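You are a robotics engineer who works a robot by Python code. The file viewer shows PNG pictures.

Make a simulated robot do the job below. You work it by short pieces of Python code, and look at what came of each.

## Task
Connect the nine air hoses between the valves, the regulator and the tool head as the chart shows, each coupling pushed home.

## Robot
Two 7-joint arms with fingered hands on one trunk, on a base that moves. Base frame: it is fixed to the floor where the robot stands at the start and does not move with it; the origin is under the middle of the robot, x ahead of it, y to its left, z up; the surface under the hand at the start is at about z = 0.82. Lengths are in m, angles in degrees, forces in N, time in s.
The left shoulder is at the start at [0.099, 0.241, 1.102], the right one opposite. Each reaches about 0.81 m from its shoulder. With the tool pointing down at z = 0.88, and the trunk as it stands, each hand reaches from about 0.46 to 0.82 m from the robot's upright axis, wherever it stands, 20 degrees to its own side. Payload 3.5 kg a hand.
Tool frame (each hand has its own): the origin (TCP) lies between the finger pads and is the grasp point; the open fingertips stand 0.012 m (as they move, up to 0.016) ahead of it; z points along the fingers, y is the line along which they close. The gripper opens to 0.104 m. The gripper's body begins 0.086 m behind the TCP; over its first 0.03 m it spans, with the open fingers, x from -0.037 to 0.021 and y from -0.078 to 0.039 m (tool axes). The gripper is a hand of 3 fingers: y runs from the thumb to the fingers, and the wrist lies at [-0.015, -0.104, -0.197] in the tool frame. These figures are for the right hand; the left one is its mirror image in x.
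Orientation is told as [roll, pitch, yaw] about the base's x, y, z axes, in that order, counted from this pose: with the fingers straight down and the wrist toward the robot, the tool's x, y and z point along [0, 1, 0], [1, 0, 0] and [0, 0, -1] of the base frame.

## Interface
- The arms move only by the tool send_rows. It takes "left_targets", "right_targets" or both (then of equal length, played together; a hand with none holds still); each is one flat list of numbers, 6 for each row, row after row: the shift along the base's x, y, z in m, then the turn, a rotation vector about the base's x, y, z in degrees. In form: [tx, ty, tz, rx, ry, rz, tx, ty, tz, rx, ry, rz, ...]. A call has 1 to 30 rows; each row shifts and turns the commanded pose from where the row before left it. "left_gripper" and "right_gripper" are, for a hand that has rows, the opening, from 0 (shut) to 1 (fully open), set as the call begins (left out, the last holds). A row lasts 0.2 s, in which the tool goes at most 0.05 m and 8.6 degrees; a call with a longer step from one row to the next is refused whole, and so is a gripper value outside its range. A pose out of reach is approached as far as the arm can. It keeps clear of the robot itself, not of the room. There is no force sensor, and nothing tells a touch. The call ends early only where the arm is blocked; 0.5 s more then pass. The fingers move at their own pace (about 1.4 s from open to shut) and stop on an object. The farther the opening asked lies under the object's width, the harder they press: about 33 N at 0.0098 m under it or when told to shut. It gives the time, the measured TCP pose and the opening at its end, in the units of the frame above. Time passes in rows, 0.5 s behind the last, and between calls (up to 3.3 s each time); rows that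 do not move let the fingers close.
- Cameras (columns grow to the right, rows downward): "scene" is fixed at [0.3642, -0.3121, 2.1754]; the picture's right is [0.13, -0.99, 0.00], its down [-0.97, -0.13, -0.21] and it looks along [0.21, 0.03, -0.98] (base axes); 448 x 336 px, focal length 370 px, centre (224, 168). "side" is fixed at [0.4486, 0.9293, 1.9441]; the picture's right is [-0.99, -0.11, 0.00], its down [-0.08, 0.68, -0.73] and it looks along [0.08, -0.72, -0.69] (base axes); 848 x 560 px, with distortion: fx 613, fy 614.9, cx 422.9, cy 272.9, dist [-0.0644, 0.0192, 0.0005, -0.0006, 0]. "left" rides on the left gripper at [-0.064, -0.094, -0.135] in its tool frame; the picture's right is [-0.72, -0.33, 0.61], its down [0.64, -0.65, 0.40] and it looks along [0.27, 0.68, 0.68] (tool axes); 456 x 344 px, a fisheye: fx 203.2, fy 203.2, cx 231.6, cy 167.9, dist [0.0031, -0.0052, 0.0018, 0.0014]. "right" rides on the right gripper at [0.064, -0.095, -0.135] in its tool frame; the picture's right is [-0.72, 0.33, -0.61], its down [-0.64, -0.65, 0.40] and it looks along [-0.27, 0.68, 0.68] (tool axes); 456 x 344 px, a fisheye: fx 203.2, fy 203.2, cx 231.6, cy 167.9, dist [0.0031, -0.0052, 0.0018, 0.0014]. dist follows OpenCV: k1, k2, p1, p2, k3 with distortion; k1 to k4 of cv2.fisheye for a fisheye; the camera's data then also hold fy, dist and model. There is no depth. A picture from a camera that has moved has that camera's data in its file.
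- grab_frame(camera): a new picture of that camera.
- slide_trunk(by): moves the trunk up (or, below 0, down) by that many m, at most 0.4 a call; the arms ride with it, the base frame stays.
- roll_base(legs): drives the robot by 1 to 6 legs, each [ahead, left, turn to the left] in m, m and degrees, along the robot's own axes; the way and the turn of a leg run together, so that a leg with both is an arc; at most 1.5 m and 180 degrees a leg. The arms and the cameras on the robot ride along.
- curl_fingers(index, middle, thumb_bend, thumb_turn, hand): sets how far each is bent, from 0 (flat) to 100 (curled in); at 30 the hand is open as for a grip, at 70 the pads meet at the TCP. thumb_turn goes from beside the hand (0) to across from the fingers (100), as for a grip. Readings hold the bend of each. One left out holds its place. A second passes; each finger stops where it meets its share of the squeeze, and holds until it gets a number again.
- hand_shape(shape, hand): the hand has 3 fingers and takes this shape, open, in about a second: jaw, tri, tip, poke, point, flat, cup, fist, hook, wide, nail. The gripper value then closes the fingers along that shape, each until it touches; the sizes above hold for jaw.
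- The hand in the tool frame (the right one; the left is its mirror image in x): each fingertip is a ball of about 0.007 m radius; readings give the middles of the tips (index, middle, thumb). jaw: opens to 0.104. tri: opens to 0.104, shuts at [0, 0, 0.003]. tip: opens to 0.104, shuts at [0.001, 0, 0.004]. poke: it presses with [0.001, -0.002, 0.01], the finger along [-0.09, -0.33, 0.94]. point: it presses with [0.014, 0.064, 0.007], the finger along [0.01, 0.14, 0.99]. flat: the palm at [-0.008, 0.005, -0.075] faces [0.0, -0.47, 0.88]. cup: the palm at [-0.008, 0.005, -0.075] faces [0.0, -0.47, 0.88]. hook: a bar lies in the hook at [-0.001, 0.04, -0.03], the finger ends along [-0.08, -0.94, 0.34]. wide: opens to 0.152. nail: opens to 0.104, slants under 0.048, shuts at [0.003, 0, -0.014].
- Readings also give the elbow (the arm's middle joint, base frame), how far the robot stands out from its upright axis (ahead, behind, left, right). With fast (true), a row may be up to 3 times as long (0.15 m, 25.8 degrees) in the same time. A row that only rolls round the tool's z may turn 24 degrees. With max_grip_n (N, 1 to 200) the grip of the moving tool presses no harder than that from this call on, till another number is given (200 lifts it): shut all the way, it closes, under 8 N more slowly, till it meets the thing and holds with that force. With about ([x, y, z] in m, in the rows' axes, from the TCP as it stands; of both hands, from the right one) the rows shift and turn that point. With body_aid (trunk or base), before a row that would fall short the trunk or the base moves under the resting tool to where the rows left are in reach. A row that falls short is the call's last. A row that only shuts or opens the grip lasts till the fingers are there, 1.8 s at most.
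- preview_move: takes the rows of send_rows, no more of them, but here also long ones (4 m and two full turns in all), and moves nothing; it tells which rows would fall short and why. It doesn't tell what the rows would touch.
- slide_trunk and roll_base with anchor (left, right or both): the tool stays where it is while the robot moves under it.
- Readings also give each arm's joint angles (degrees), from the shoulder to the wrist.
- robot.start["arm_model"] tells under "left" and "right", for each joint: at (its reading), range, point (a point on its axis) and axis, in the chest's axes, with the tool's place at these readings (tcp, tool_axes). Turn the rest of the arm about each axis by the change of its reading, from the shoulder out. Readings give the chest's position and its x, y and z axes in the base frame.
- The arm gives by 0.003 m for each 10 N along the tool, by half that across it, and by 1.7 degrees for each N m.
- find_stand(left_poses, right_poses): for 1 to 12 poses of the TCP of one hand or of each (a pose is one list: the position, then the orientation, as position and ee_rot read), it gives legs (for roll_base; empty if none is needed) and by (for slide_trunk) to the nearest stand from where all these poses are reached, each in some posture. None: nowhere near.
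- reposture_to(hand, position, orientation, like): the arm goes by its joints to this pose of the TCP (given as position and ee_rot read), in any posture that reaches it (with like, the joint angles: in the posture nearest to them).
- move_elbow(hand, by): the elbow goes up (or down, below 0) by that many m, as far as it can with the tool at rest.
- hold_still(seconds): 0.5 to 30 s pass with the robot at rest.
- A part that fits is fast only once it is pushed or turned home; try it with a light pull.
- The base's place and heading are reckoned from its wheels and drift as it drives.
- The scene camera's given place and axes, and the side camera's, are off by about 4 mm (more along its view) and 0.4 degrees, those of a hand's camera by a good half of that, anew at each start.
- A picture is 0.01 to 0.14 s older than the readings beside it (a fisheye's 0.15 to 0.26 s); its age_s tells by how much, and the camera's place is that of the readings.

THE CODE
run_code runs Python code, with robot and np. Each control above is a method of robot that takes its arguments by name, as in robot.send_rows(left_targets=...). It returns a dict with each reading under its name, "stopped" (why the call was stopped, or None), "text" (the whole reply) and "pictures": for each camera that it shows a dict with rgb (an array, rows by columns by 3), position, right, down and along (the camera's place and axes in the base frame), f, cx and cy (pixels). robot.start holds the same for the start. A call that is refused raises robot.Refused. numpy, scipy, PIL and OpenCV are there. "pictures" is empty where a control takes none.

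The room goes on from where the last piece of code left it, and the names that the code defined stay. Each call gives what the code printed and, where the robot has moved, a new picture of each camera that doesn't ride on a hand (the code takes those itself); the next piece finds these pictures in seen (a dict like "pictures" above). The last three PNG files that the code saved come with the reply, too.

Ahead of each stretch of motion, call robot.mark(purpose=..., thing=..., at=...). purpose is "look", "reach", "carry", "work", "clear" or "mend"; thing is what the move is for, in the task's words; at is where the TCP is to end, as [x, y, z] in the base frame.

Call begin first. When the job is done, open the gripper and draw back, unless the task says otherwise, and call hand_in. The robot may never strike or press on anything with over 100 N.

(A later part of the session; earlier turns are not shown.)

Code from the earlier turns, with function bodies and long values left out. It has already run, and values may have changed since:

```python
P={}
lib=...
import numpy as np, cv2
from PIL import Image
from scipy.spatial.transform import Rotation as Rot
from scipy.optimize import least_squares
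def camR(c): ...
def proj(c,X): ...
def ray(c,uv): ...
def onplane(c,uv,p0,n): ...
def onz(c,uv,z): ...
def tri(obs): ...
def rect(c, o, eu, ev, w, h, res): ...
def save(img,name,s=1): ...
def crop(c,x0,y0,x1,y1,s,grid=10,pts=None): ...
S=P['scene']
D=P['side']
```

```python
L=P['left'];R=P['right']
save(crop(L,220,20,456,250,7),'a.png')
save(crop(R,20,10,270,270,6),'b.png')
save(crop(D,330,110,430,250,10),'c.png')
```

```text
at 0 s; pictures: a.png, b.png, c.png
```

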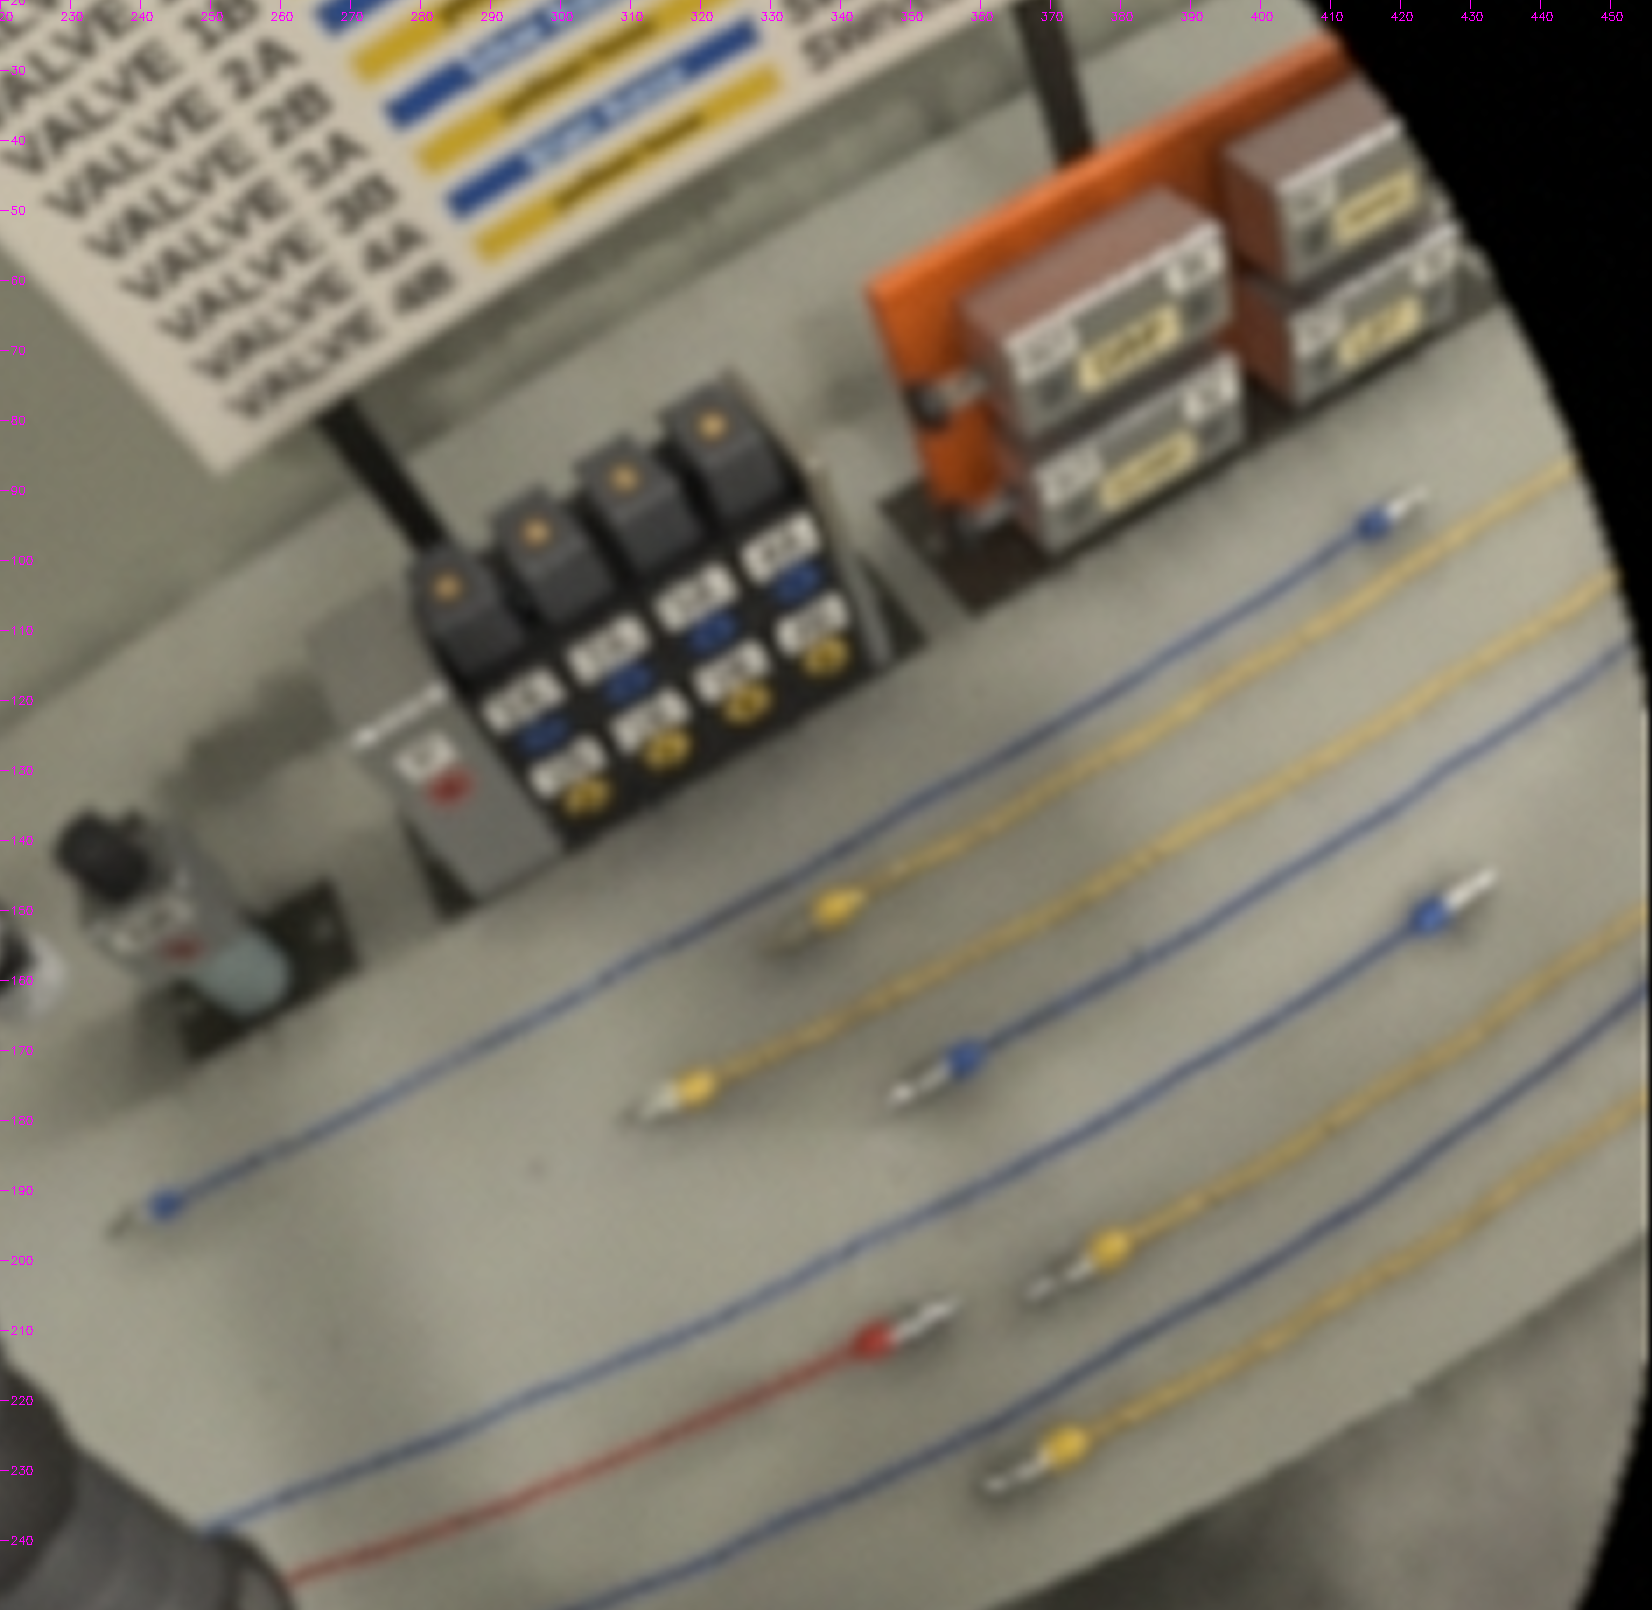

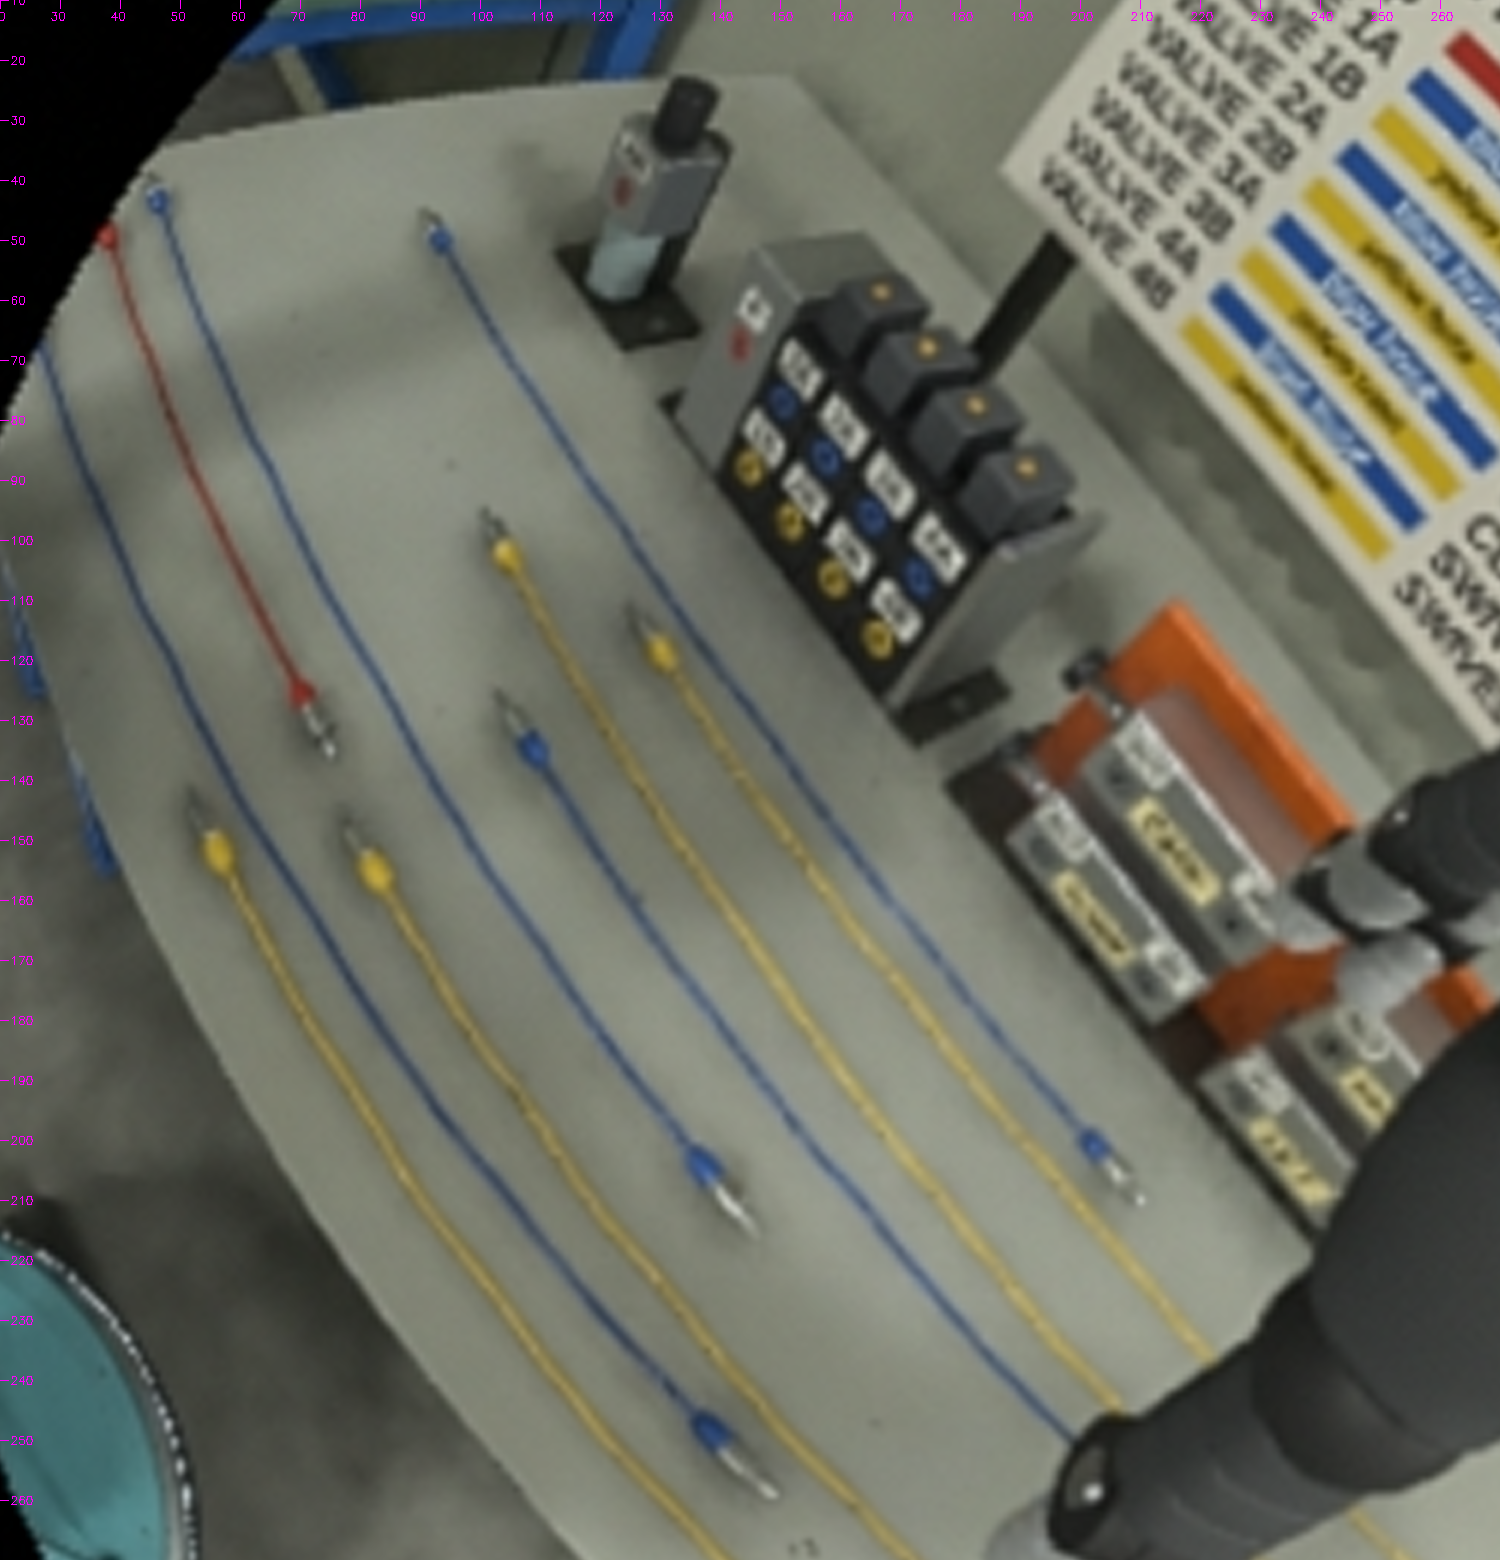

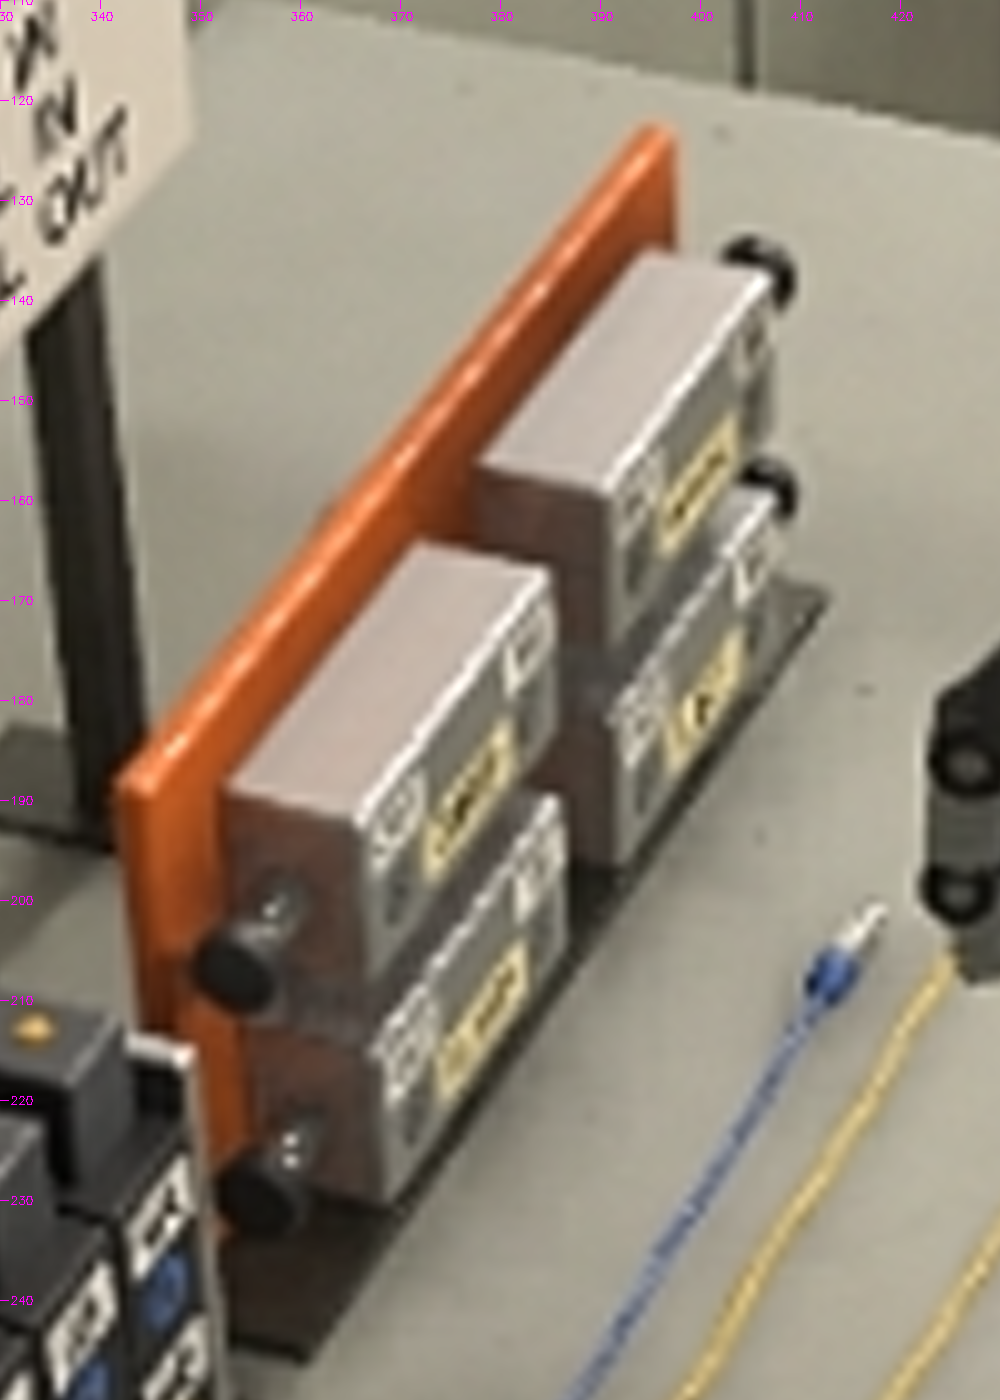

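```python
obs0={
'led1':dict(S=(190.9,102.5),D=(307.8,246),L=(283.8,104),R=(166.8,58.7)),
'led2':dict(S=(203,107),D=(316.8,234.5),L=(296.6,96),R=(174.5,67.8)),
'led3':dict(S=(215.3,111.7),D=(325.2,223.6),L=(309.2,88.4),R=(182.6,77.5)),
'led4':dict(S=(227.5,116.6),D=(333.4,212.8),L=(321.7,80.8),R=(191.1,88)),
'P':dict(S=(176.5,112),D=(312.7,286.3),L=(284,132.4),R=(143.3,67.3)),
'AIR':dict(S=(137.7,97.7),D=(280.3,332),L=(246,155.5),R=(123.8,41.6)),
'1A':dict(D=(322.7,272.7),L=(297.8,124.8),R=(150.3,76.8)),
'2A':dict(D=(330.7,261),L=(309.7,117.4),R=(157.5,86.1)),
'3A':dict(D=(338.8,250),L=(321.6,110.2),R=(165.2,96)),
'4A':dict(D=(346.4,239.2),L=(333.5,103),R=(173.2,106.4)),
'1B':dict(D=(324.8,288.6),L=(303.8,133.6),R=(144.8,88)),
'2B':dict(D=(333,277),L=(315.3,126.6),R=(151.7,97)),
'3B':dict(D=(340.8,265.8),L=(326.6,120),R=(159,106.4)),
'4B':dict(D=(348.3,255),L=(337.8,113.5),R=(166.3,116.3)),
'h1l':dict(S=(115,114.7),D=(295.8,394),L=(243.5,192.3),R=(93.3,50)),
'h1r':dict(S=(289.3,184.7),D=(413.2,207.6),L=(416.2,94.7),R=(202.2,200.6)),
'h2l':dict(S=(199.4,156.6),D=(374.5,287),L=(339.3,149.3),R=(130.2,118.6)),
'h3l':dict(S=(172.1,158.7),D=(377.3,316.5),L=(319.4,175.3),R=(104.3,102.4)),
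'h4l':dict(S=(194.4,181.2),D=(411,291),L=(357.7,171.2),R=(108.8,134.7)),
'h5l':dict(S=(66.8,143.6),D=(344.2,464.5),R=(46.2,43.3)),
'h5r':dict(S=(242.4,216.6),D=(456.5,244.3),L=(424.2,150.7),R=(137.4,204.3)),
'h6l':dict(S=(68.2,155.6),D=(367.2,460.7),R=(37.8,49.4)),
'h6r':dict(S=(163.4,195.4),D=(433.4,323.4),L=(344.4,211.6),R=(70.3,125.5)),
'h7l':dict(S=(188,208.7),D=(451.3,296),L=(378.6,198.2),R=(82.5,155)),
'h8r':dict(S=(257.3,246),D=(491.8,231.6),R=(138.2,248.4)),
'h9l':dict(S=(169.2,219.3),D=(468.4,315.5),L=(372.3,226.3),R=(56.3,152.2)),
'Gl':dict(D=(369.8,202),L=(371.2,75.3),R=(206.5,139.5)),
'Gr':dict(D=(383.5,184.5),L=(392.8,64),R=(225.3,164)),
'Cl':dict(D=(371.5,221.5),L=(374.2,93),R=(193.7,152.8)),
'Cr':dict(D=(384.3,204.5),L=(394,81.7),R=(211.8,175)),
'Sl':dict(D=(393.3,167),L=(408,53.7),R=(241.7,184.3)),
'Ll':dict(D=(394.7,188),L=(409,72),R=(224.5,196)),
}
cams=dict(S=S,D=D,L=L,R=R)
def adj(c,p):
    # p: shift and turn in the camera's own axes
    c=dict(c); Rm=camR(c); c['position']=c['position']+Rm.T@p[:3]
    Rn=Rot.from_rotvec(p[3:6]).as_matrix().T@Rm
    c['right'],c['down'],c['along']=Rn
    return c
names=list(obs0)
X0=np.array([tri([(cams[k],np.array(v)) for k,v in obs0[n].items()])[0] for n in names])
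sig={'S':[.004,.004,.006]+[.005]*3,'D':[.004,.004,.006]+[.005]*3,'L':[.002]*3+[.004]*3,'R':[.002]*3+[.004]*3}
def res(p):
    cs={k:adj(cams[k],p[6*i:6*i+6]) for i,k in enumerate('SDLR')}
    X=p[25:].reshape(-1,3); r=[]
    for n,x in zip(names,X):
        for k,v in obs0[n].items(): r+=list((proj(cs[k],x)-v)/0.4)
        if n[0]=='h': r.append((x[2]-p[24])/0.0005)
    for i,k in enumerate('SDLR'): r+=list(p[6*i:6*i+6]/sig[k])
    return np.array(r)
sol=least_squares(res,np.r_[np.zeros(24),0.825,X0.ravel()],loss='soft_l1')
print(sol.x[:24].reshape(4,6),sol.x[24],np.sqrt(np.mean(sol.fun**2)))
cs={k:adj(cams[k],sol.x[6*i:6*i+6]) for i,k in enumerate('SDLR')}
camadj={k:sol.x[6*i:6*i+6].copy() for i,k in enumerate('SDLR')}
pts0=dict(zip(names,sol.x[25:].reshape(-1,3)))
for n in names: print(n,pts0[n],[np.round(proj(cs[k],pts0[n])-v,1) for k,v in obs0[n].items()])
```

```text
[[-0.0018 -0.0018  0.0053  0.0026 -0.0029 -0.0043]
 [ 0.0006  0.0021 -0.0012 -0.0018  0.003   0.0032]
 [ 0.      0.0004 -0.0018 -0.0033 -0.0001  0.004 ]
 [ 0.0008 -0.0001  0.001   0.0008  0.0021  0.0046]] 0.829602519943984 0.8601418482220313
led1 [ 0.8348 -0.128   0.9915] [array([-0.1, -0.2]), array([0.1, 0.1]), array([ 0.2, -0.2]), array([-0.1, -0.1])]
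led2 [ 0.8235 -0.1716  0.9918] [array([-0.,  0.]), array([-0. ,  0.1]), array([ 0. , -0.1]), array([-0., -0.])]
led3 [ 0.8125 -0.2149  0.9915] [array([-0.1,  0.1]), array([-0. ,  0.1]), array([ 0. , -0.3]), array([-0. ,  0.1])]
led4 [ 0.801  -0.2584  0.9918] [array([-0.1,  0. ]), array([0.1, 0.3]), array([ 0.1, -0.3]), array([ 0.1, -0.1])]
P [ 0.8198 -0.0718  0.9149] [array([0.1, 0.4]), array([-0.2,  0. ]), array([ 0.1, -0.1]), array([-0.1, -0.2])]
AIR [0.8572 0.0765 0.915 ] [array([ 0.3, -0.2]), array([ 0.1, -0. ]), array([-0.4,  0.1]), array([-0.3,  0.2])]
1A [ 0.8057 -0.1203  0.915 ] [array([0.1, 0.1]), array([-0.1, -0.2]), array([-0. ,  0.1])]
2A [ 0.7953 -0.1639  0.9148] [array([0.1, 0.1]), array([-0. , -0.1]), array([ 0.1, -0. ])]
3A [ 0.7843 -0.2075  0.9143] [array([-0.1,  0. ]), array([ 0.2, -0. ]), array([-0. , -0.1])]
4A [ 0.7734 -0.2513  0.914 ] [array([-0.1,  0. ]), array([0.2, 0.1]), array([ 0. , -0.2])]
1B [ 0.8067 -0.1205  0.8601] [array([0.1, 0. ]), array([-0.,  0.]), array([ 0.1, -0. ])]
2B [ 0.7956 -0.1644  0.86  ] [array([-0.1, -0.1]), array([-0. ,  0.3]), array([0., 0.])]
3B [ 0.7845 -0.2078  0.8601] [array([-0.2, -0.2]), array([0. , 0.2]), array([-0.1,  0.1])]
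4B [ 0.773  -0.2509  0.8602] [array([-0.1, -0.1]), array([0.1, 0.2]), array([-0., -0.])]
h1l [0.8085 0.1772 0.8296] [array([-0.1,  0. ]), array([0.1, 0.1]), array([ 0.1, -0.3]), array([ 0. , -0.1])]
h1r [ 0.6303 -0.5116  0.8295] [array([-0.3,  0. ]), array([0.1, 0. ]), array([-0. , -0.2]), array([0.1, 0. ])]
h2l [ 0.6902 -0.1697  0.8296] [array([ 0.2, -0.1]), array([ 0.2, -0. ]), array([-0.4,  0.2]), array([0.1, 0. ])]
h3l [ 0.6674 -0.0687  0.8297] [array([-0.2,  0.1]), array([-0.1,  0. ]), array([-0. ,  0.1]), array([0.3, 0.4])]
h4l [ 0.5948 -0.1648  0.8296] [array([-0.1,  0. ]), array([0.2, 0.1]), array([ 0. , -0.3]), array([ 0.1, -0.1])]
h5l [0.67   0.3326 0.8297] [array([0.2, 0.2]), array([-0.1,  0.1]), array([-0.2, -0. ])]
h5r [ 0.4913 -0.358   0.8296] [array([ 0.3, -0.1]), array([0.1, 0.3]), array([ 0.2, -0.1]), array([-0.1, -0.2])]
h6l [0.6255 0.3187 0.8295] [array([-0.2,  0. ]), array([ 0. , -0.1]), array([ 0. , -0.2])]
h6r [ 0.528  -0.0611  0.8296] [array([ 0. , -0.2]), array([ 0., -0.]), array([0.2, 0.1]), array([-0.1, -0.1])]
h7l [ 0.492  -0.1577  0.8297] [array([-0.1, -0.1]), array([-0.2,  0.1]), array([0.1, 0.2]), array([0.1, 0.2])]
h8r [ 0.3954 -0.4231  0.8297] [array([0.2, 0. ]), array([-0. ,  0.3]), array([0., 0.])]
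h9l [ 0.4446 -0.0971  0.8295] [array([ 0., -0.]), array([ 0.1, -0.3]), array([-0. ,  0.3]), array([ 0.2, -0.2])]
Gl [ 0.7356 -0.3976  0.9358] [array([-0. , -2.5]), array([-0.6,  0.3]), array([-0.2,  0.4])]
Gr [ 0.7114 -0.4858  0.934 ] [array([-0. , -2.6]), array([-0.9,  0.1]), array([-0.4,  0.5])]
Cl [ 0.7353 -0.3993  0.8566] [array([0.1, 0.3]), array([ 0.1, -0.2]), array([ 0.1, -0.1])]
Cr [ 0.7135 -0.4893  0.8525] [array([-0.2, -0.3]), array([-0.1, -0.1]), array([-0.7,  0.3])]
Sl [ 0.6938 -0.5624  0.9354] [array([ 0.1, -0.2]), array([-0.4,  0.4]), array([0.1, 0.1])]
Ll [ 0.6936 -0.5715  0.8507] [array([0.1, 0.7]), array([0.9, 0. ]), array([ 2.6, -0.9])]
at 0 s; pictures: none, as the robot has not moved
```

```python
pp=np.array([pts0[n] for n in ['P','AIR','1A','2A','3A','4A','1B','2B','3B','4B','Gl','Cl','Cr','Sl']])
k=np.polyfit(pp[:,1],pp[:,0],1); yawT=-np.arctan(k[0]); print(np.degrees(yawT))
RT=Rot.from_euler('z',yawT).as_matrix()
def toT(X): return np.asarray(X)@RT
def toB(X): return np.asarray(X)@RT.T
for n in names: print(n,toT(pts0[n]))
for n,uv in dict(h2r=(382.8,230.4),h3r=(352,238.4),h4r=(380,257.4),h7r=(376.8,287.2),h9r=(358.3,299.5)).items():
    pts0[n]=onz(cs['S'],uv,0.8296); print(n,toT(pts0[n]))
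pts0['h8l']=onz(cs['D'],(408,443.5),0.8296); print('h8l',toT(pts0['h8l']))
for uv in [(30.8,173.5),(120.5,9),(391,326.5),(447,131)]: print('table',toT(onz(cs['S'],uv,0.82)))
ims=[rect(cs[k],toB([0.8105,0.35,1.02]),toB([0,-1,0]),[0,0,-1],0.95,0.22,0.0006) for k in 'DLR']
save(np.vstack(ims),'a.png')
ims=[rect(cs[k],toB([0.9,0.6,0.8296]),toB([0,-1,0]),toB([-1,0,0]),1.45,0.52,0.0008) for k in 'SD']
save(np.vstack(ims),'b.png')
```

```text
-14.308015392157602
led1 [0.8405 0.0822 0.9915]
led2 [0.8403 0.0372 0.9918]
led3 [ 0.8404 -0.0074  0.9915]
led4 [ 0.84   -0.0524  0.9918]
P [0.8121 0.133  0.9149]
AIR [0.8117 0.286  0.915 ]
1A [0.8104 0.0826 0.915 ]
2A [0.8111 0.0377 0.9148]
3A [ 0.8112 -0.0072  0.9143]
4A [ 0.8115 -0.0524  0.914 ]
1B [0.8115 0.0826 0.8601]
2B [0.8115 0.0373 0.86  ]
3B [ 0.8115 -0.0075  0.8601]
4B [ 0.811  -0.0521  0.8602]
h1l [0.7397 0.3715 0.8296]
h1r [ 0.7372 -0.34    0.8295]
h2l [0.7107 0.0061 0.8296]
h3l [0.6636 0.0984 0.8297]
h4l [ 0.6171 -0.0127  0.8296]
h5l [0.567  0.4879 0.8297]
h5r [ 0.5646 -0.2255  0.8296]
h6l [0.5273 0.4634 0.8295]
h6r [0.5267 0.0712 0.8296]
h7l [ 0.5157 -0.0312  0.8297]
h8r [ 0.4877 -0.3123  0.8297]
h9l [0.4548 0.0158 0.8295]
Gl [ 0.811  -0.2035  0.9358]
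Gr [ 0.8094 -0.2949  0.934 ]
Cl [ 0.8112 -0.2052  0.8566]
Cr [ 0.8123 -0.2977  0.8525]
Sl [ 0.8113 -0.3735  0.9354]
Ll [ 0.8133 -0.3823  0.8507]
h2r [ 0.7086 -0.7071  0.8296]
h3r [ 0.6401 -0.614   0.8296]
h4r [ 0.6148 -0.7256  0.8296]
h7r [ 0.5143 -0.745   0.8296]
h9r [ 0.4514 -0.6982  0.8296]
h8l [0.4648 0.3988 0.8296]
table [0.4141 0.5646 0.82  ]
table [1.167  0.5569 0.82  ]
table [ 0.4103 -0.8318  0.82  ]
table [ 1.1633 -0.8271  0.82  ]
at 0 s; pictures: a.png, b.png
```

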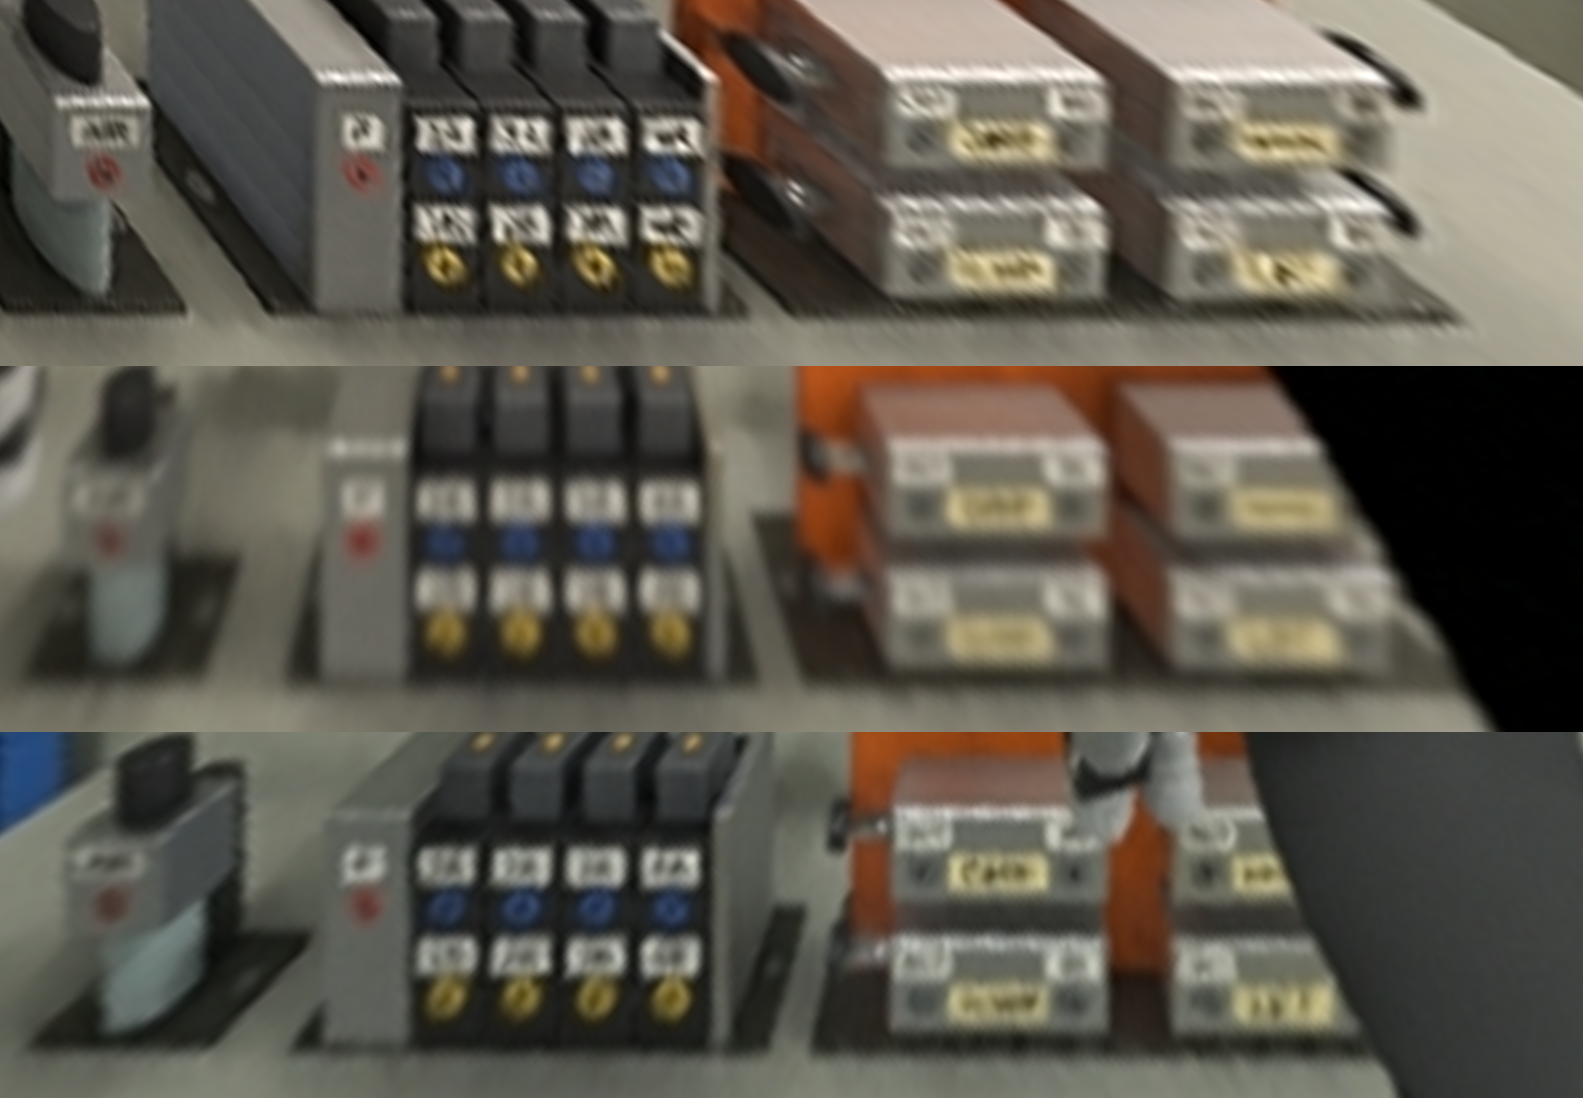

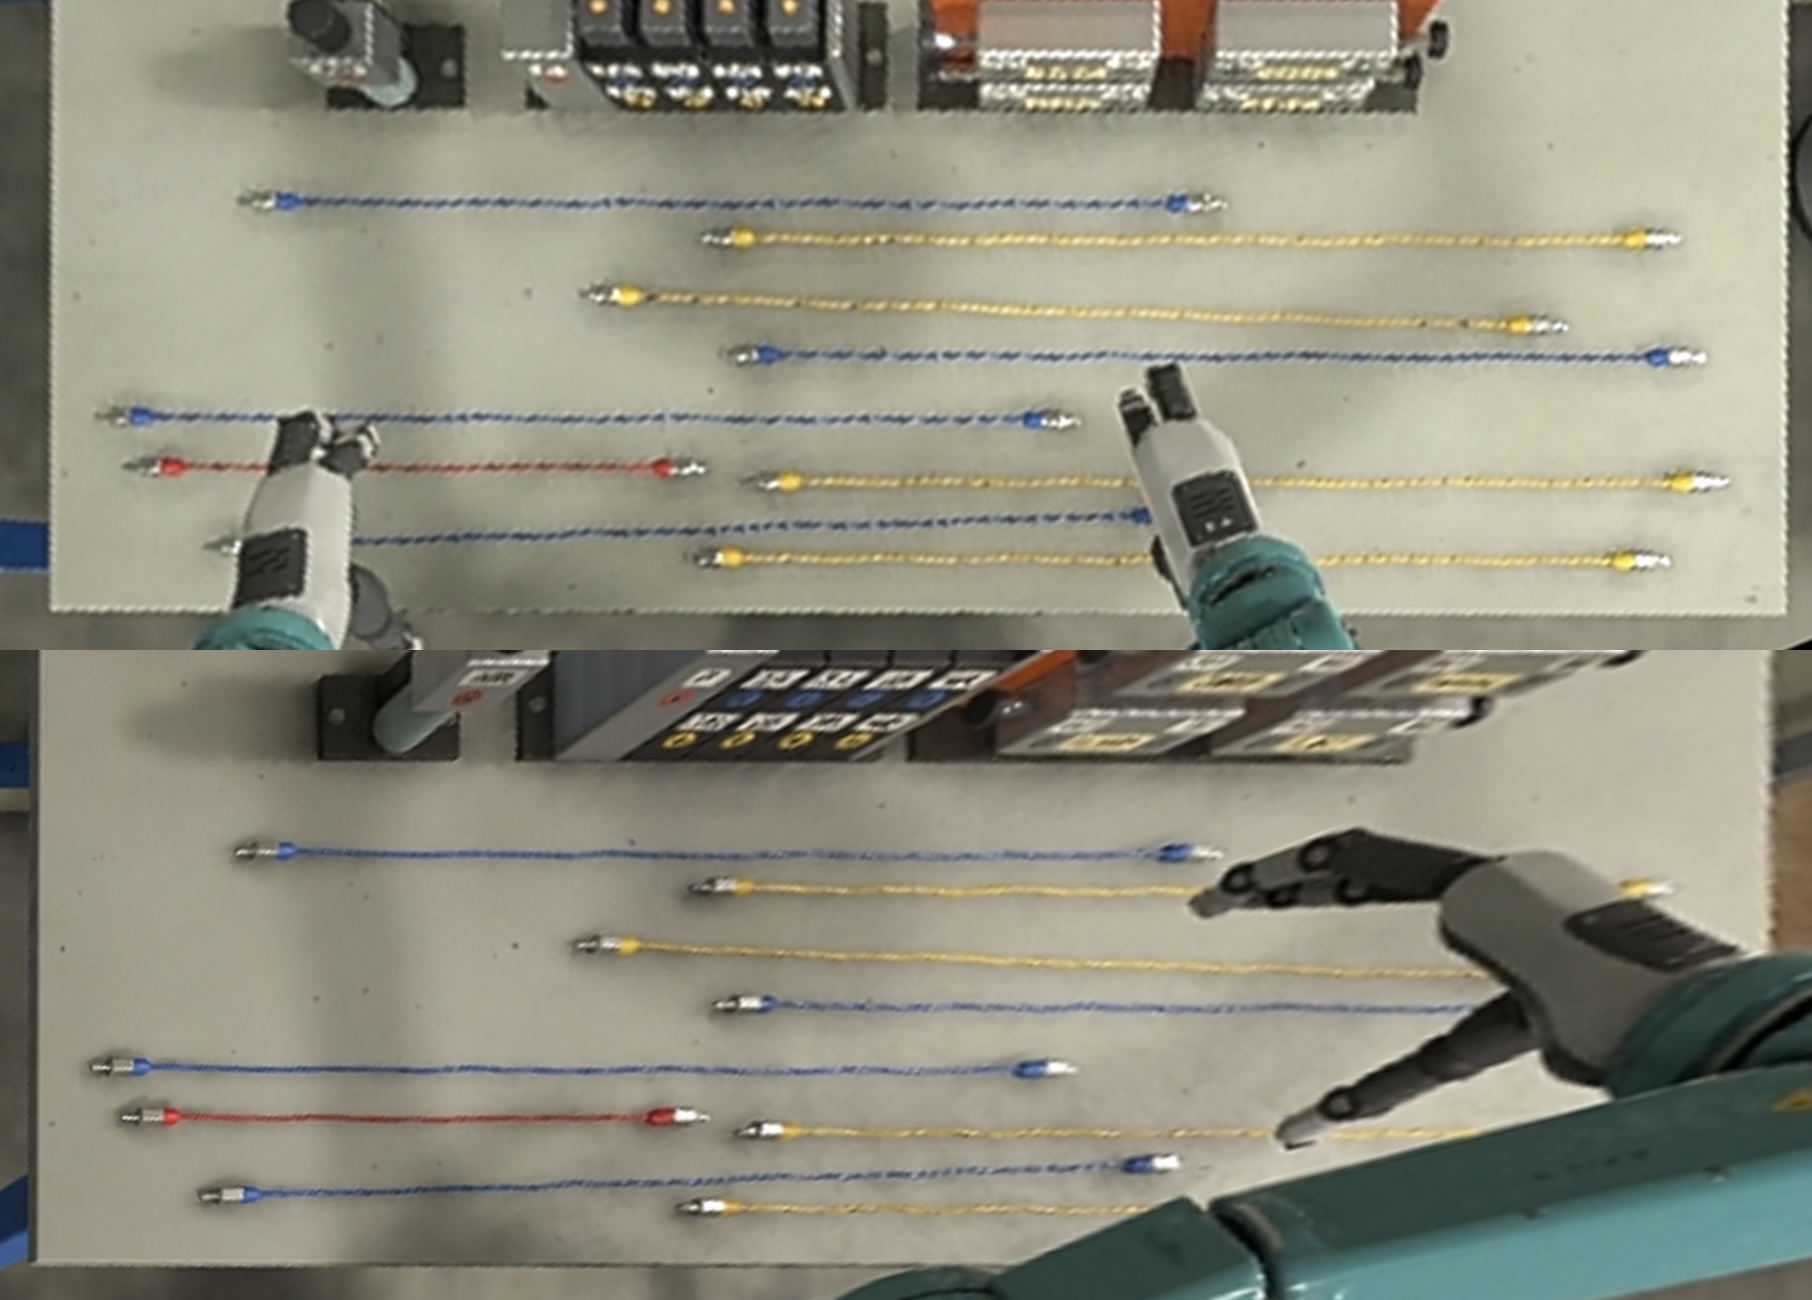

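```python
lib2=r'''
R0=np.array([[0,1,0],[1,0,0],[0,0,-1.]]).T
def R_from_rpy(rpy): return Rot.from_euler('xyz',rpy,degrees=True).as_matrix()@R0
def rpy_from_R(Rm): return Rot.from_matrix(Rm@R0.T).as_euler('xyz',degrees=True)
def Rz(a): return Rot.from_euler('z',a,degrees=True).as_matrix()
def Ry(a): return Rot.from_euler('y',a,degrees=True).as_matrix()
def Rx(a): return Rot.from_euler('x',a,degrees=True).as_matrix()
AM=robot.start['arm_model']
def fk(hand,q,full=False):
    m=AM[hand]; Rm=np.eye(3); t=np.zeros(3); pts=[];axs=[]
    for i in range(7):
        a=np.array(m['axis'][i]); a=a/np.linalg.norm(a); p=np.array(m['point'][i])
        pts.append(Rm@p+t); axs.append(Rm@a)
        Ri=Rot.from_rotvec(a*np.radians(q[i]-m['at'][i])).as_matrix()
        t=t+Rm@(p-Ri@p); Rm=Rm@Ri
    P_=Rm@np.array(m['tcp'])+t; R_=Rm@np.array(m['tool_axes']).T
    return (P_,R_,np.array(pts),np.array(axs)) if full else (P_,R_)
def SG(hand): return 1 if hand=='left' else -1
def toolR(hand,az,tilt):
    # tool orientation (table frame) for a plug pointing to azimuth az (0: into the ports), hand leaning back by tilt
    s=SG(hand)
    return Rz(az)@Ry(-tilt)@Rz(-90*s)@R0
'''
open('lib2.py','w').write(lib2); exec(lib2)
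print(toolR('left',90,15),toolR('left',0,15),toolR('right',-90,15),sep='\n')
def pose(hand,pT,az,tilt): return list(map(float,toB(pT)))+list(map(float,rpy_from_R(RT@toolR(hand,az,tilt))))
def fs(l,r):
    kw={}
    if l: kw['left_poses']=l
    if r: kw['right_poses']=r
    o=robot.find_stand(**kw); return o['text']
Lp=[pose('left',[0.79,v,z],0,15) for v in(0.083,-0.052) for z in (0.86,0.915)]
Rp=[pose('right',[0.79,v,z],0,15) for v in(-0.204,-0.464) for z in (0.857,0.935)]
print(fs(Lp,Rp))
for h in range(1,10):
    a=toT(pts0[f'h{h}l']); b=toT(pts0[f'h{h}r'])
    print(h,'pick',fs([pose('left',a,90,15)],[pose('right',b,-90,15)]))
    print(h,'all',fs(Lp+[pose('left',a,90,15)],Rp+[pose('right',b,-90,15)]))
save(crop(D,500,150,780,560,3.5,grid=20),'a.png')
```

```text
[[-0.      1.      0.    ]
 [ 0.9659 -0.      0.2588]
 [ 0.2588  0.     -0.9659]]
[[ 0.9659  0.      0.2588]
 [ 0.     -1.      0.    ]
 [ 0.2588  0.     -0.9659]]
[[ 0.      1.      0.    ]
 [ 0.9659  0.     -0.2588]
 [-0.2588  0.     -0.9659]]
legs: [[0.3, -0.15, 0.0]]
by: 0.1
1 pick legs: [[0.15, 0.0, 0.0]]
by: 0.0
1 all legs: [[0.3, -0.15, 0.0]]
by: 0.1
2 pick legs: [[0.15, -0.15, 0.0]]
by: 0.0
2 all legs: [[0.3, -0.15, 0.0]]
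by: 0.1
3 pick legs: [[0.075, -0.075, 0.0]]
by: 0.0
3 all legs: [[0.3, -0.15, 0.0]]
by: 0.1
4 pick legs: [[0.075, -0.15, 0.0]]
by: 0.0
4 all legs: [[0.225, -0.225, 0.0], [0.0, 0.0, -15.0]]
by: 0.1
5 pick legs: []
by: -0.1
5 all legs: [[0.15, -0.225, 0.0], [0.0, 0.0, -15.0]]
by: 0.0
6 pick legs: []
by: 0.0
6 all legs: [[0.225, -0.15, 0.0]]
by: 0.1
7 pick legs: [[0.0, -0.15, 0.0]]
by: 0.0
7 all legs: [[0.225, -0.3, 0.0], [0.0, 0.0, -15.0]]
by: 0.2
8 pick legs: []
by: 0.0
8 all legs: None
by: None
9 pick legs: [[0.0, -0.075, 0.0]]
by: 0.0
9 all legs: [[0.225, -0.3, 0.0], [0.0, 0.0, -15.0]]
by: 0.2
at 0 s; pictures: scene, side, a.png
```

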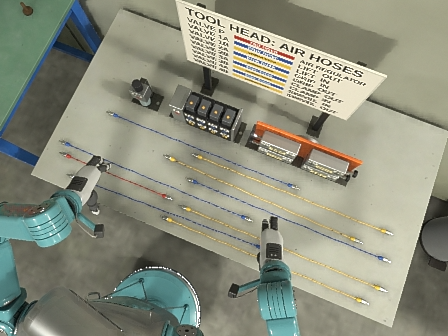

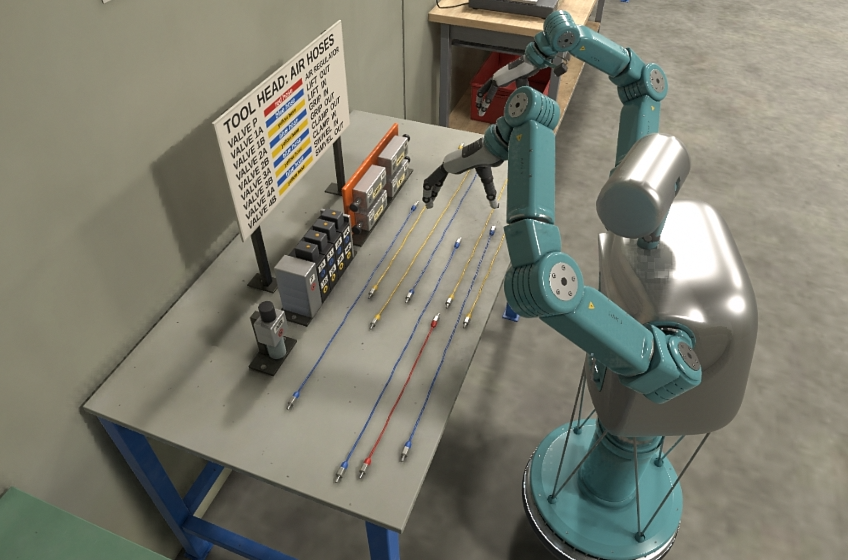

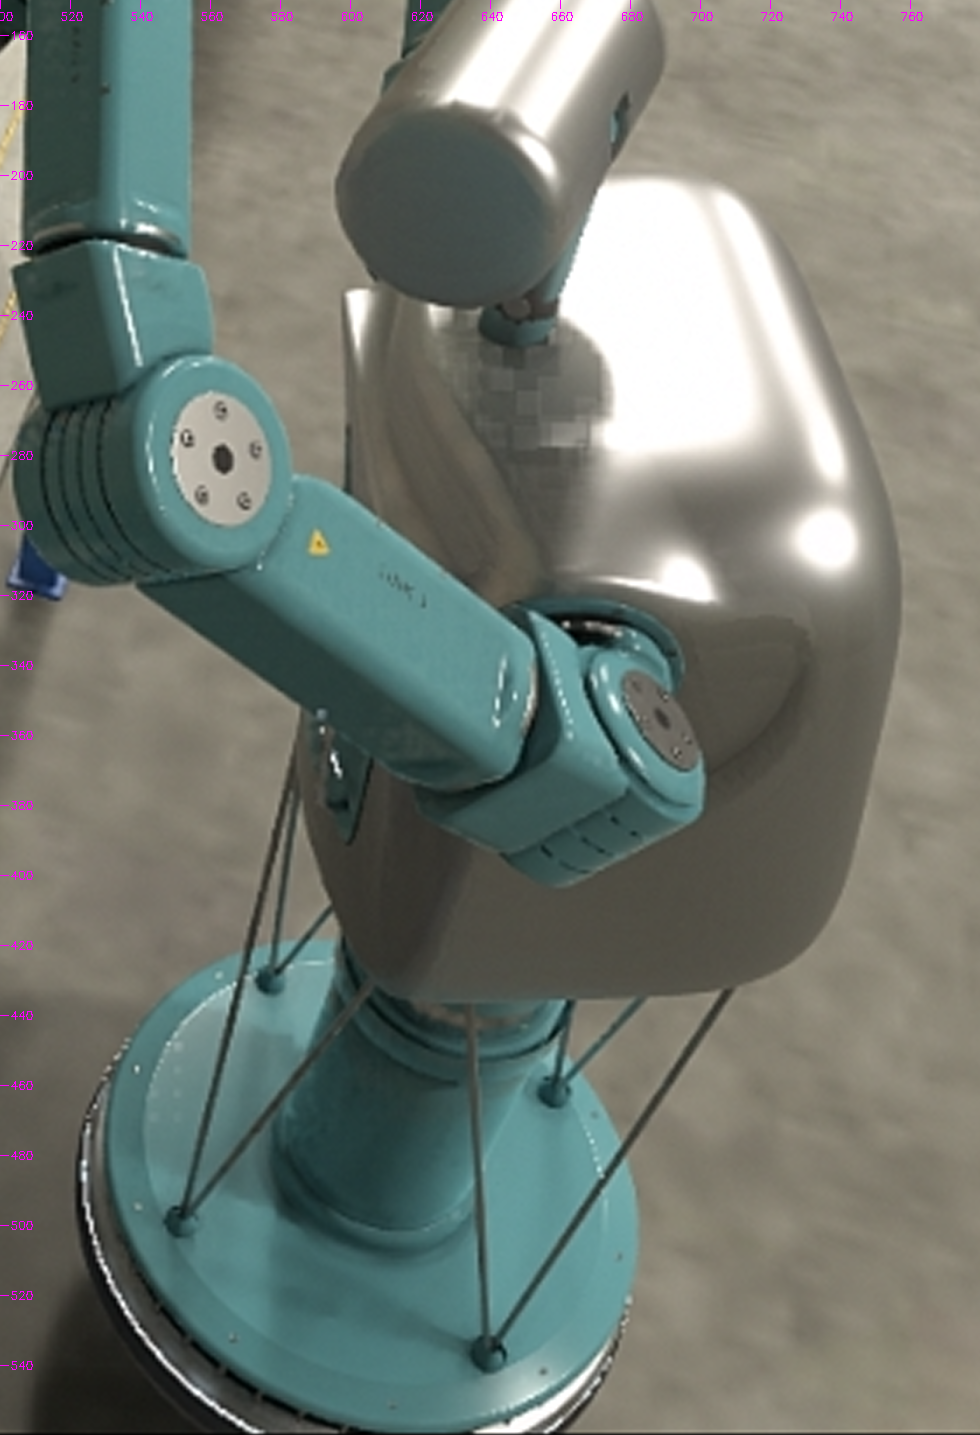

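```python
for uv in [(598,233),(586,360),(590,400),(605,433)]:
    print(uv,[onplane(cs['D'],uv,[0,y,0],[0,1,0]) for y in(-0.15,0,0.15)])
for uv in [(95,299),(120,296),(150,302),(170,315)]:
    print(uv,[onz(cs['S'],uv,z) for z in (0.8,1.0,1.15)])
print([onz(cs['S'],uv,0.15) for uv in[(155,267),(199,310)]])
lib3=r'''
def ik(hand,Pc,Rc,q0,wreg=1e-3,iters=200,center=0.0):
    m=AM[hand]; rg=np.array(m['range']); q=np.array(q0,float)
    for it in range(iters):
        P_,R_,pts,axs=fk(hand,q,True)
        e=np.r_[Pc-P_,0.3*Rot.from_matrix(Rc@R_.T).as_rotvec()]
        J=np.vstack([np.cross(axs,P_-pts).T,0.3*axs.T])
        if np.linalg.norm(e)<2e-5 and it>(30 if center else 0): break
        free=np.ones(7,bool)
        for k in range(3):
            Jf=J*free
            Ji=Jf.T@np.linalg.inv(Jf@Jf.T+wreg*0.1*np.eye(6))
            dq=Ji@e
            if center:
                x=(q-rg.mean(1))/(rg[:,1]-rg[:,0])*2
                dq+=(np.eye(7)-Ji@Jf)@(-center*x**5*free)*(it<iters-20)
            mx=np.abs(dq).max(); 
            if mx>0.3: dq*=0.3/mx
            qn=q+np.degrees(dq); bad=((qn<rg[:,0])|(qn>rg[:,1]))&free
            if not bad.any(): break
            q[bad]=np.clip(qn,rg[:,0],rg[:,1])[bad]; free&=~bad; dq=np.zeros(7); qn=q.copy()
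        q=np.clip(qn,rg[:,0],rg[:,1])
    P_,R_,pts,axs=fk(hand,q,True)
    e=np.r_[Pc-P_,0.3*Rot.from_matrix(Rc@R_.T).as_rotvec()]
    return q,np.linalg.norm(e),pts
def margin(hand,q):
    rg=np.array(AM[hand]['range']); return np.min(np.minimum(q-rg[:,0],rg[:,1]-q))
'''
open('lib3.py','w').write(lib3); exec(lib3)
import time
def tryp(hand,pT,az,tilt,u0,v0,ch=(0.08,1.106,12.8),seeds=None):
    Rc=Ry(ch[2]); c=np.array([u0+ch[0],v0,ch[1]])
    out=[]
    for s in seeds:
        q,e,pts=ik(hand,Rc.T@(np.array(pT)-c),Rc.T@toolR(hand,az,tilt),s,center=0.3,iters=80)
        out.append((np.round(q).astype(int).tolist(),round(e,4),round(margin(hand,q)),np.round(Rc@pts[3]+c,2).tolist()))
    return out
t=time.time()
sl=[AM['left']['at'],[35,120,-18,102,61,85,160],[35,120,-18,102,61,-85,20]]; sr=[AM['right']['at']]
for hand,seeds,ps in [('left',sl,[([0.79,0.083,0.86],0),([0.79,-0.052,0.915],0),([0.71,0.02,0.83],90),([0.74,0.38,0.83],90),([0.52,-0.02,0.83],90)]),('right',sr,[([0.79,-0.464,0.86],0),([0.79,-0.204,0.935],0),([0.71,-0.72,0.83],-90),([0.74,-0.35,0.83],-90),([0.52,-0.75,0.83],-90)])]:
    for p,az in ps:
        print(hand,p,az)
        for o in tryp(hand,p,az,15,0.17,-0.17,seeds=seeds): print('   ',o)
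print(time.time()-t)
```

```text
(598, 233) [array([ 0.1705, -0.15  ,  1.0724]), array([0.2089, 0.    , 1.1932]), array([0.2474, 0.15  , 1.314 ])]
(586, 360) [array([ 0.1165, -0.15  ,  0.6296]), array([0.1625, 0.    , 0.8118]), array([0.2084, 0.15  , 0.994 ])]
(590, 400) [array([ 0.0715, -0.15  ,  0.449 ]), array([0.1237, 0.    , 0.6562]), array([0.1758, 0.15  , 0.8635])]
(605, 433) [array([-0.0065, -0.15  ,  0.2835]), array([0.0565, 0.    , 0.5137]), array([0.1195, 0.15  , 0.7439])]
(95, 299) [array([0.1352, 0.1188, 0.8   ]), array([0.169 , 0.0563, 1.    ]), array([0.1943, 0.0093, 1.15  ])]
(120, 296) [array([0.1573, 0.0336, 0.8   ]), array([ 0.1879, -0.0165,  1.    ]), array([ 0.2108, -0.0541,  1.15  ])]
(150, 302) [array([ 0.1523, -0.0748,  0.8   ]), array([ 0.1836, -0.1091,  1.    ]), array([ 0.2071, -0.1349,  1.15  ])]
(170, 315) [array([ 0.1197, -0.1518,  0.8   ]), array([ 0.1557, -0.1748,  1.    ]), array([ 0.1828, -0.1922,  1.15  ])]
[array([0.2268, 0.0424, 0.15  ]), array([ 0.0473, -0.2207,  0.15  ])]
left [0.79, 0.083, 0.86] 0
    ([78, 44, -56, 73, 98, -74, -75], np.float64(0.0), 41, [0.49, 0.26, 1.02])
    ([-56, 141, 39, 73, -15, 45, 76], np.float64(0.0), 6, [0.51, 0.25, 1.17])
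    ([76, 43, -52, 73, 96, -76, -75], np.float64(0.0), 39, [0.49, 0.26, 1.01])
left [0.79, -0.052, 0.915] 0
    ([88, 33, -64, 79, 94, -70, -54], np.float64(0.0), 45, [0.53, 0.21, 1.05])
    ([-62, 147, 66, 79, -48, 45, 113], np.float64(0.0), 0, [0.53, 0.21, 1.16])
    ([-63, 147, 67, 79, 131, -46, -66], np.float64(0.0), 0, [0.53, 0.21, 1.16])
left [0.71, 0.02, 0.83] 90
    ([93, 41, -94, 116, 40, -89, 74], np.float64(0.0), 26, [0.51, 0.25, 1.06])
    ([-61, 147, 54, 116, 50, -72, 91], np.float64(0.0), 0, [0.53, 0.22, 1.16])
    ([-61, 147, 54, 116, 50, -72, 91], np.float64(0.0), 0, [0.53, 0.22, 1.16])
left [0.74, 0.38, 0.83] 90
    ([78, 77, -74, 86, 61, -48, 15], np.float64(0.0), 58, [0.36, 0.36, 1.07])
    ([-36, 137, -10, 86, 45, -2, 83], np.float64(0.0), 10, [0.45, 0.28, 1.23])
    ([42, 66, -21, 86, 51, -62, 3], np.float64(0.0), 53, [0.36, 0.34, 1.0])
left [0.52, -0.02, 0.83] 90
    ([113, 18, -121, 144, 54, -100, 124], np.float64(0.0224), 0, [0.56, 0.14, 1.14])
    ([-66, 147, 61, 144, 51, -93, 110], np.float64(0.046), 0, [0.53, 0.21, 1.14])
    ([-66, 147, 61, 144, 51, -93, 110], np.float64(0.046), 0, [0.53, 0.21, 1.14])
right [0.79, -0.464, 0.86] 0
    ([-49, 147, 15, 71, -164, -49, -128], np.float64(0.0106), 0, [0.51, -0.57, 1.2])
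right [0.79, -0.204, 0.935] 0
    ([-59, 147, 65, 107, -114, 26, -172], np.float64(0.107), 0, [0.53, -0.55, 1.17])
right [0.71, -0.72, 0.83] -90
    ([78, 83, -77, 93, -120, 46, -162], np.float64(0.0), 10, [0.33, -0.71, 1.08])
right [0.74, -0.35, 0.83] -90
    ([-66, 147, 61, 109, -130, 72, -96], np.float64(0.0044), 0, [0.53, -0.55, 1.14])
right [0.52, -0.75, 0.83] -90
    ([45, 120, -73, 119, -136, 15, -136], np.float64(0.0), 25, [0.21, -0.69, 1.21])
0.810856819152832
at 0 s; pictures: none, as the robot has not moved
```

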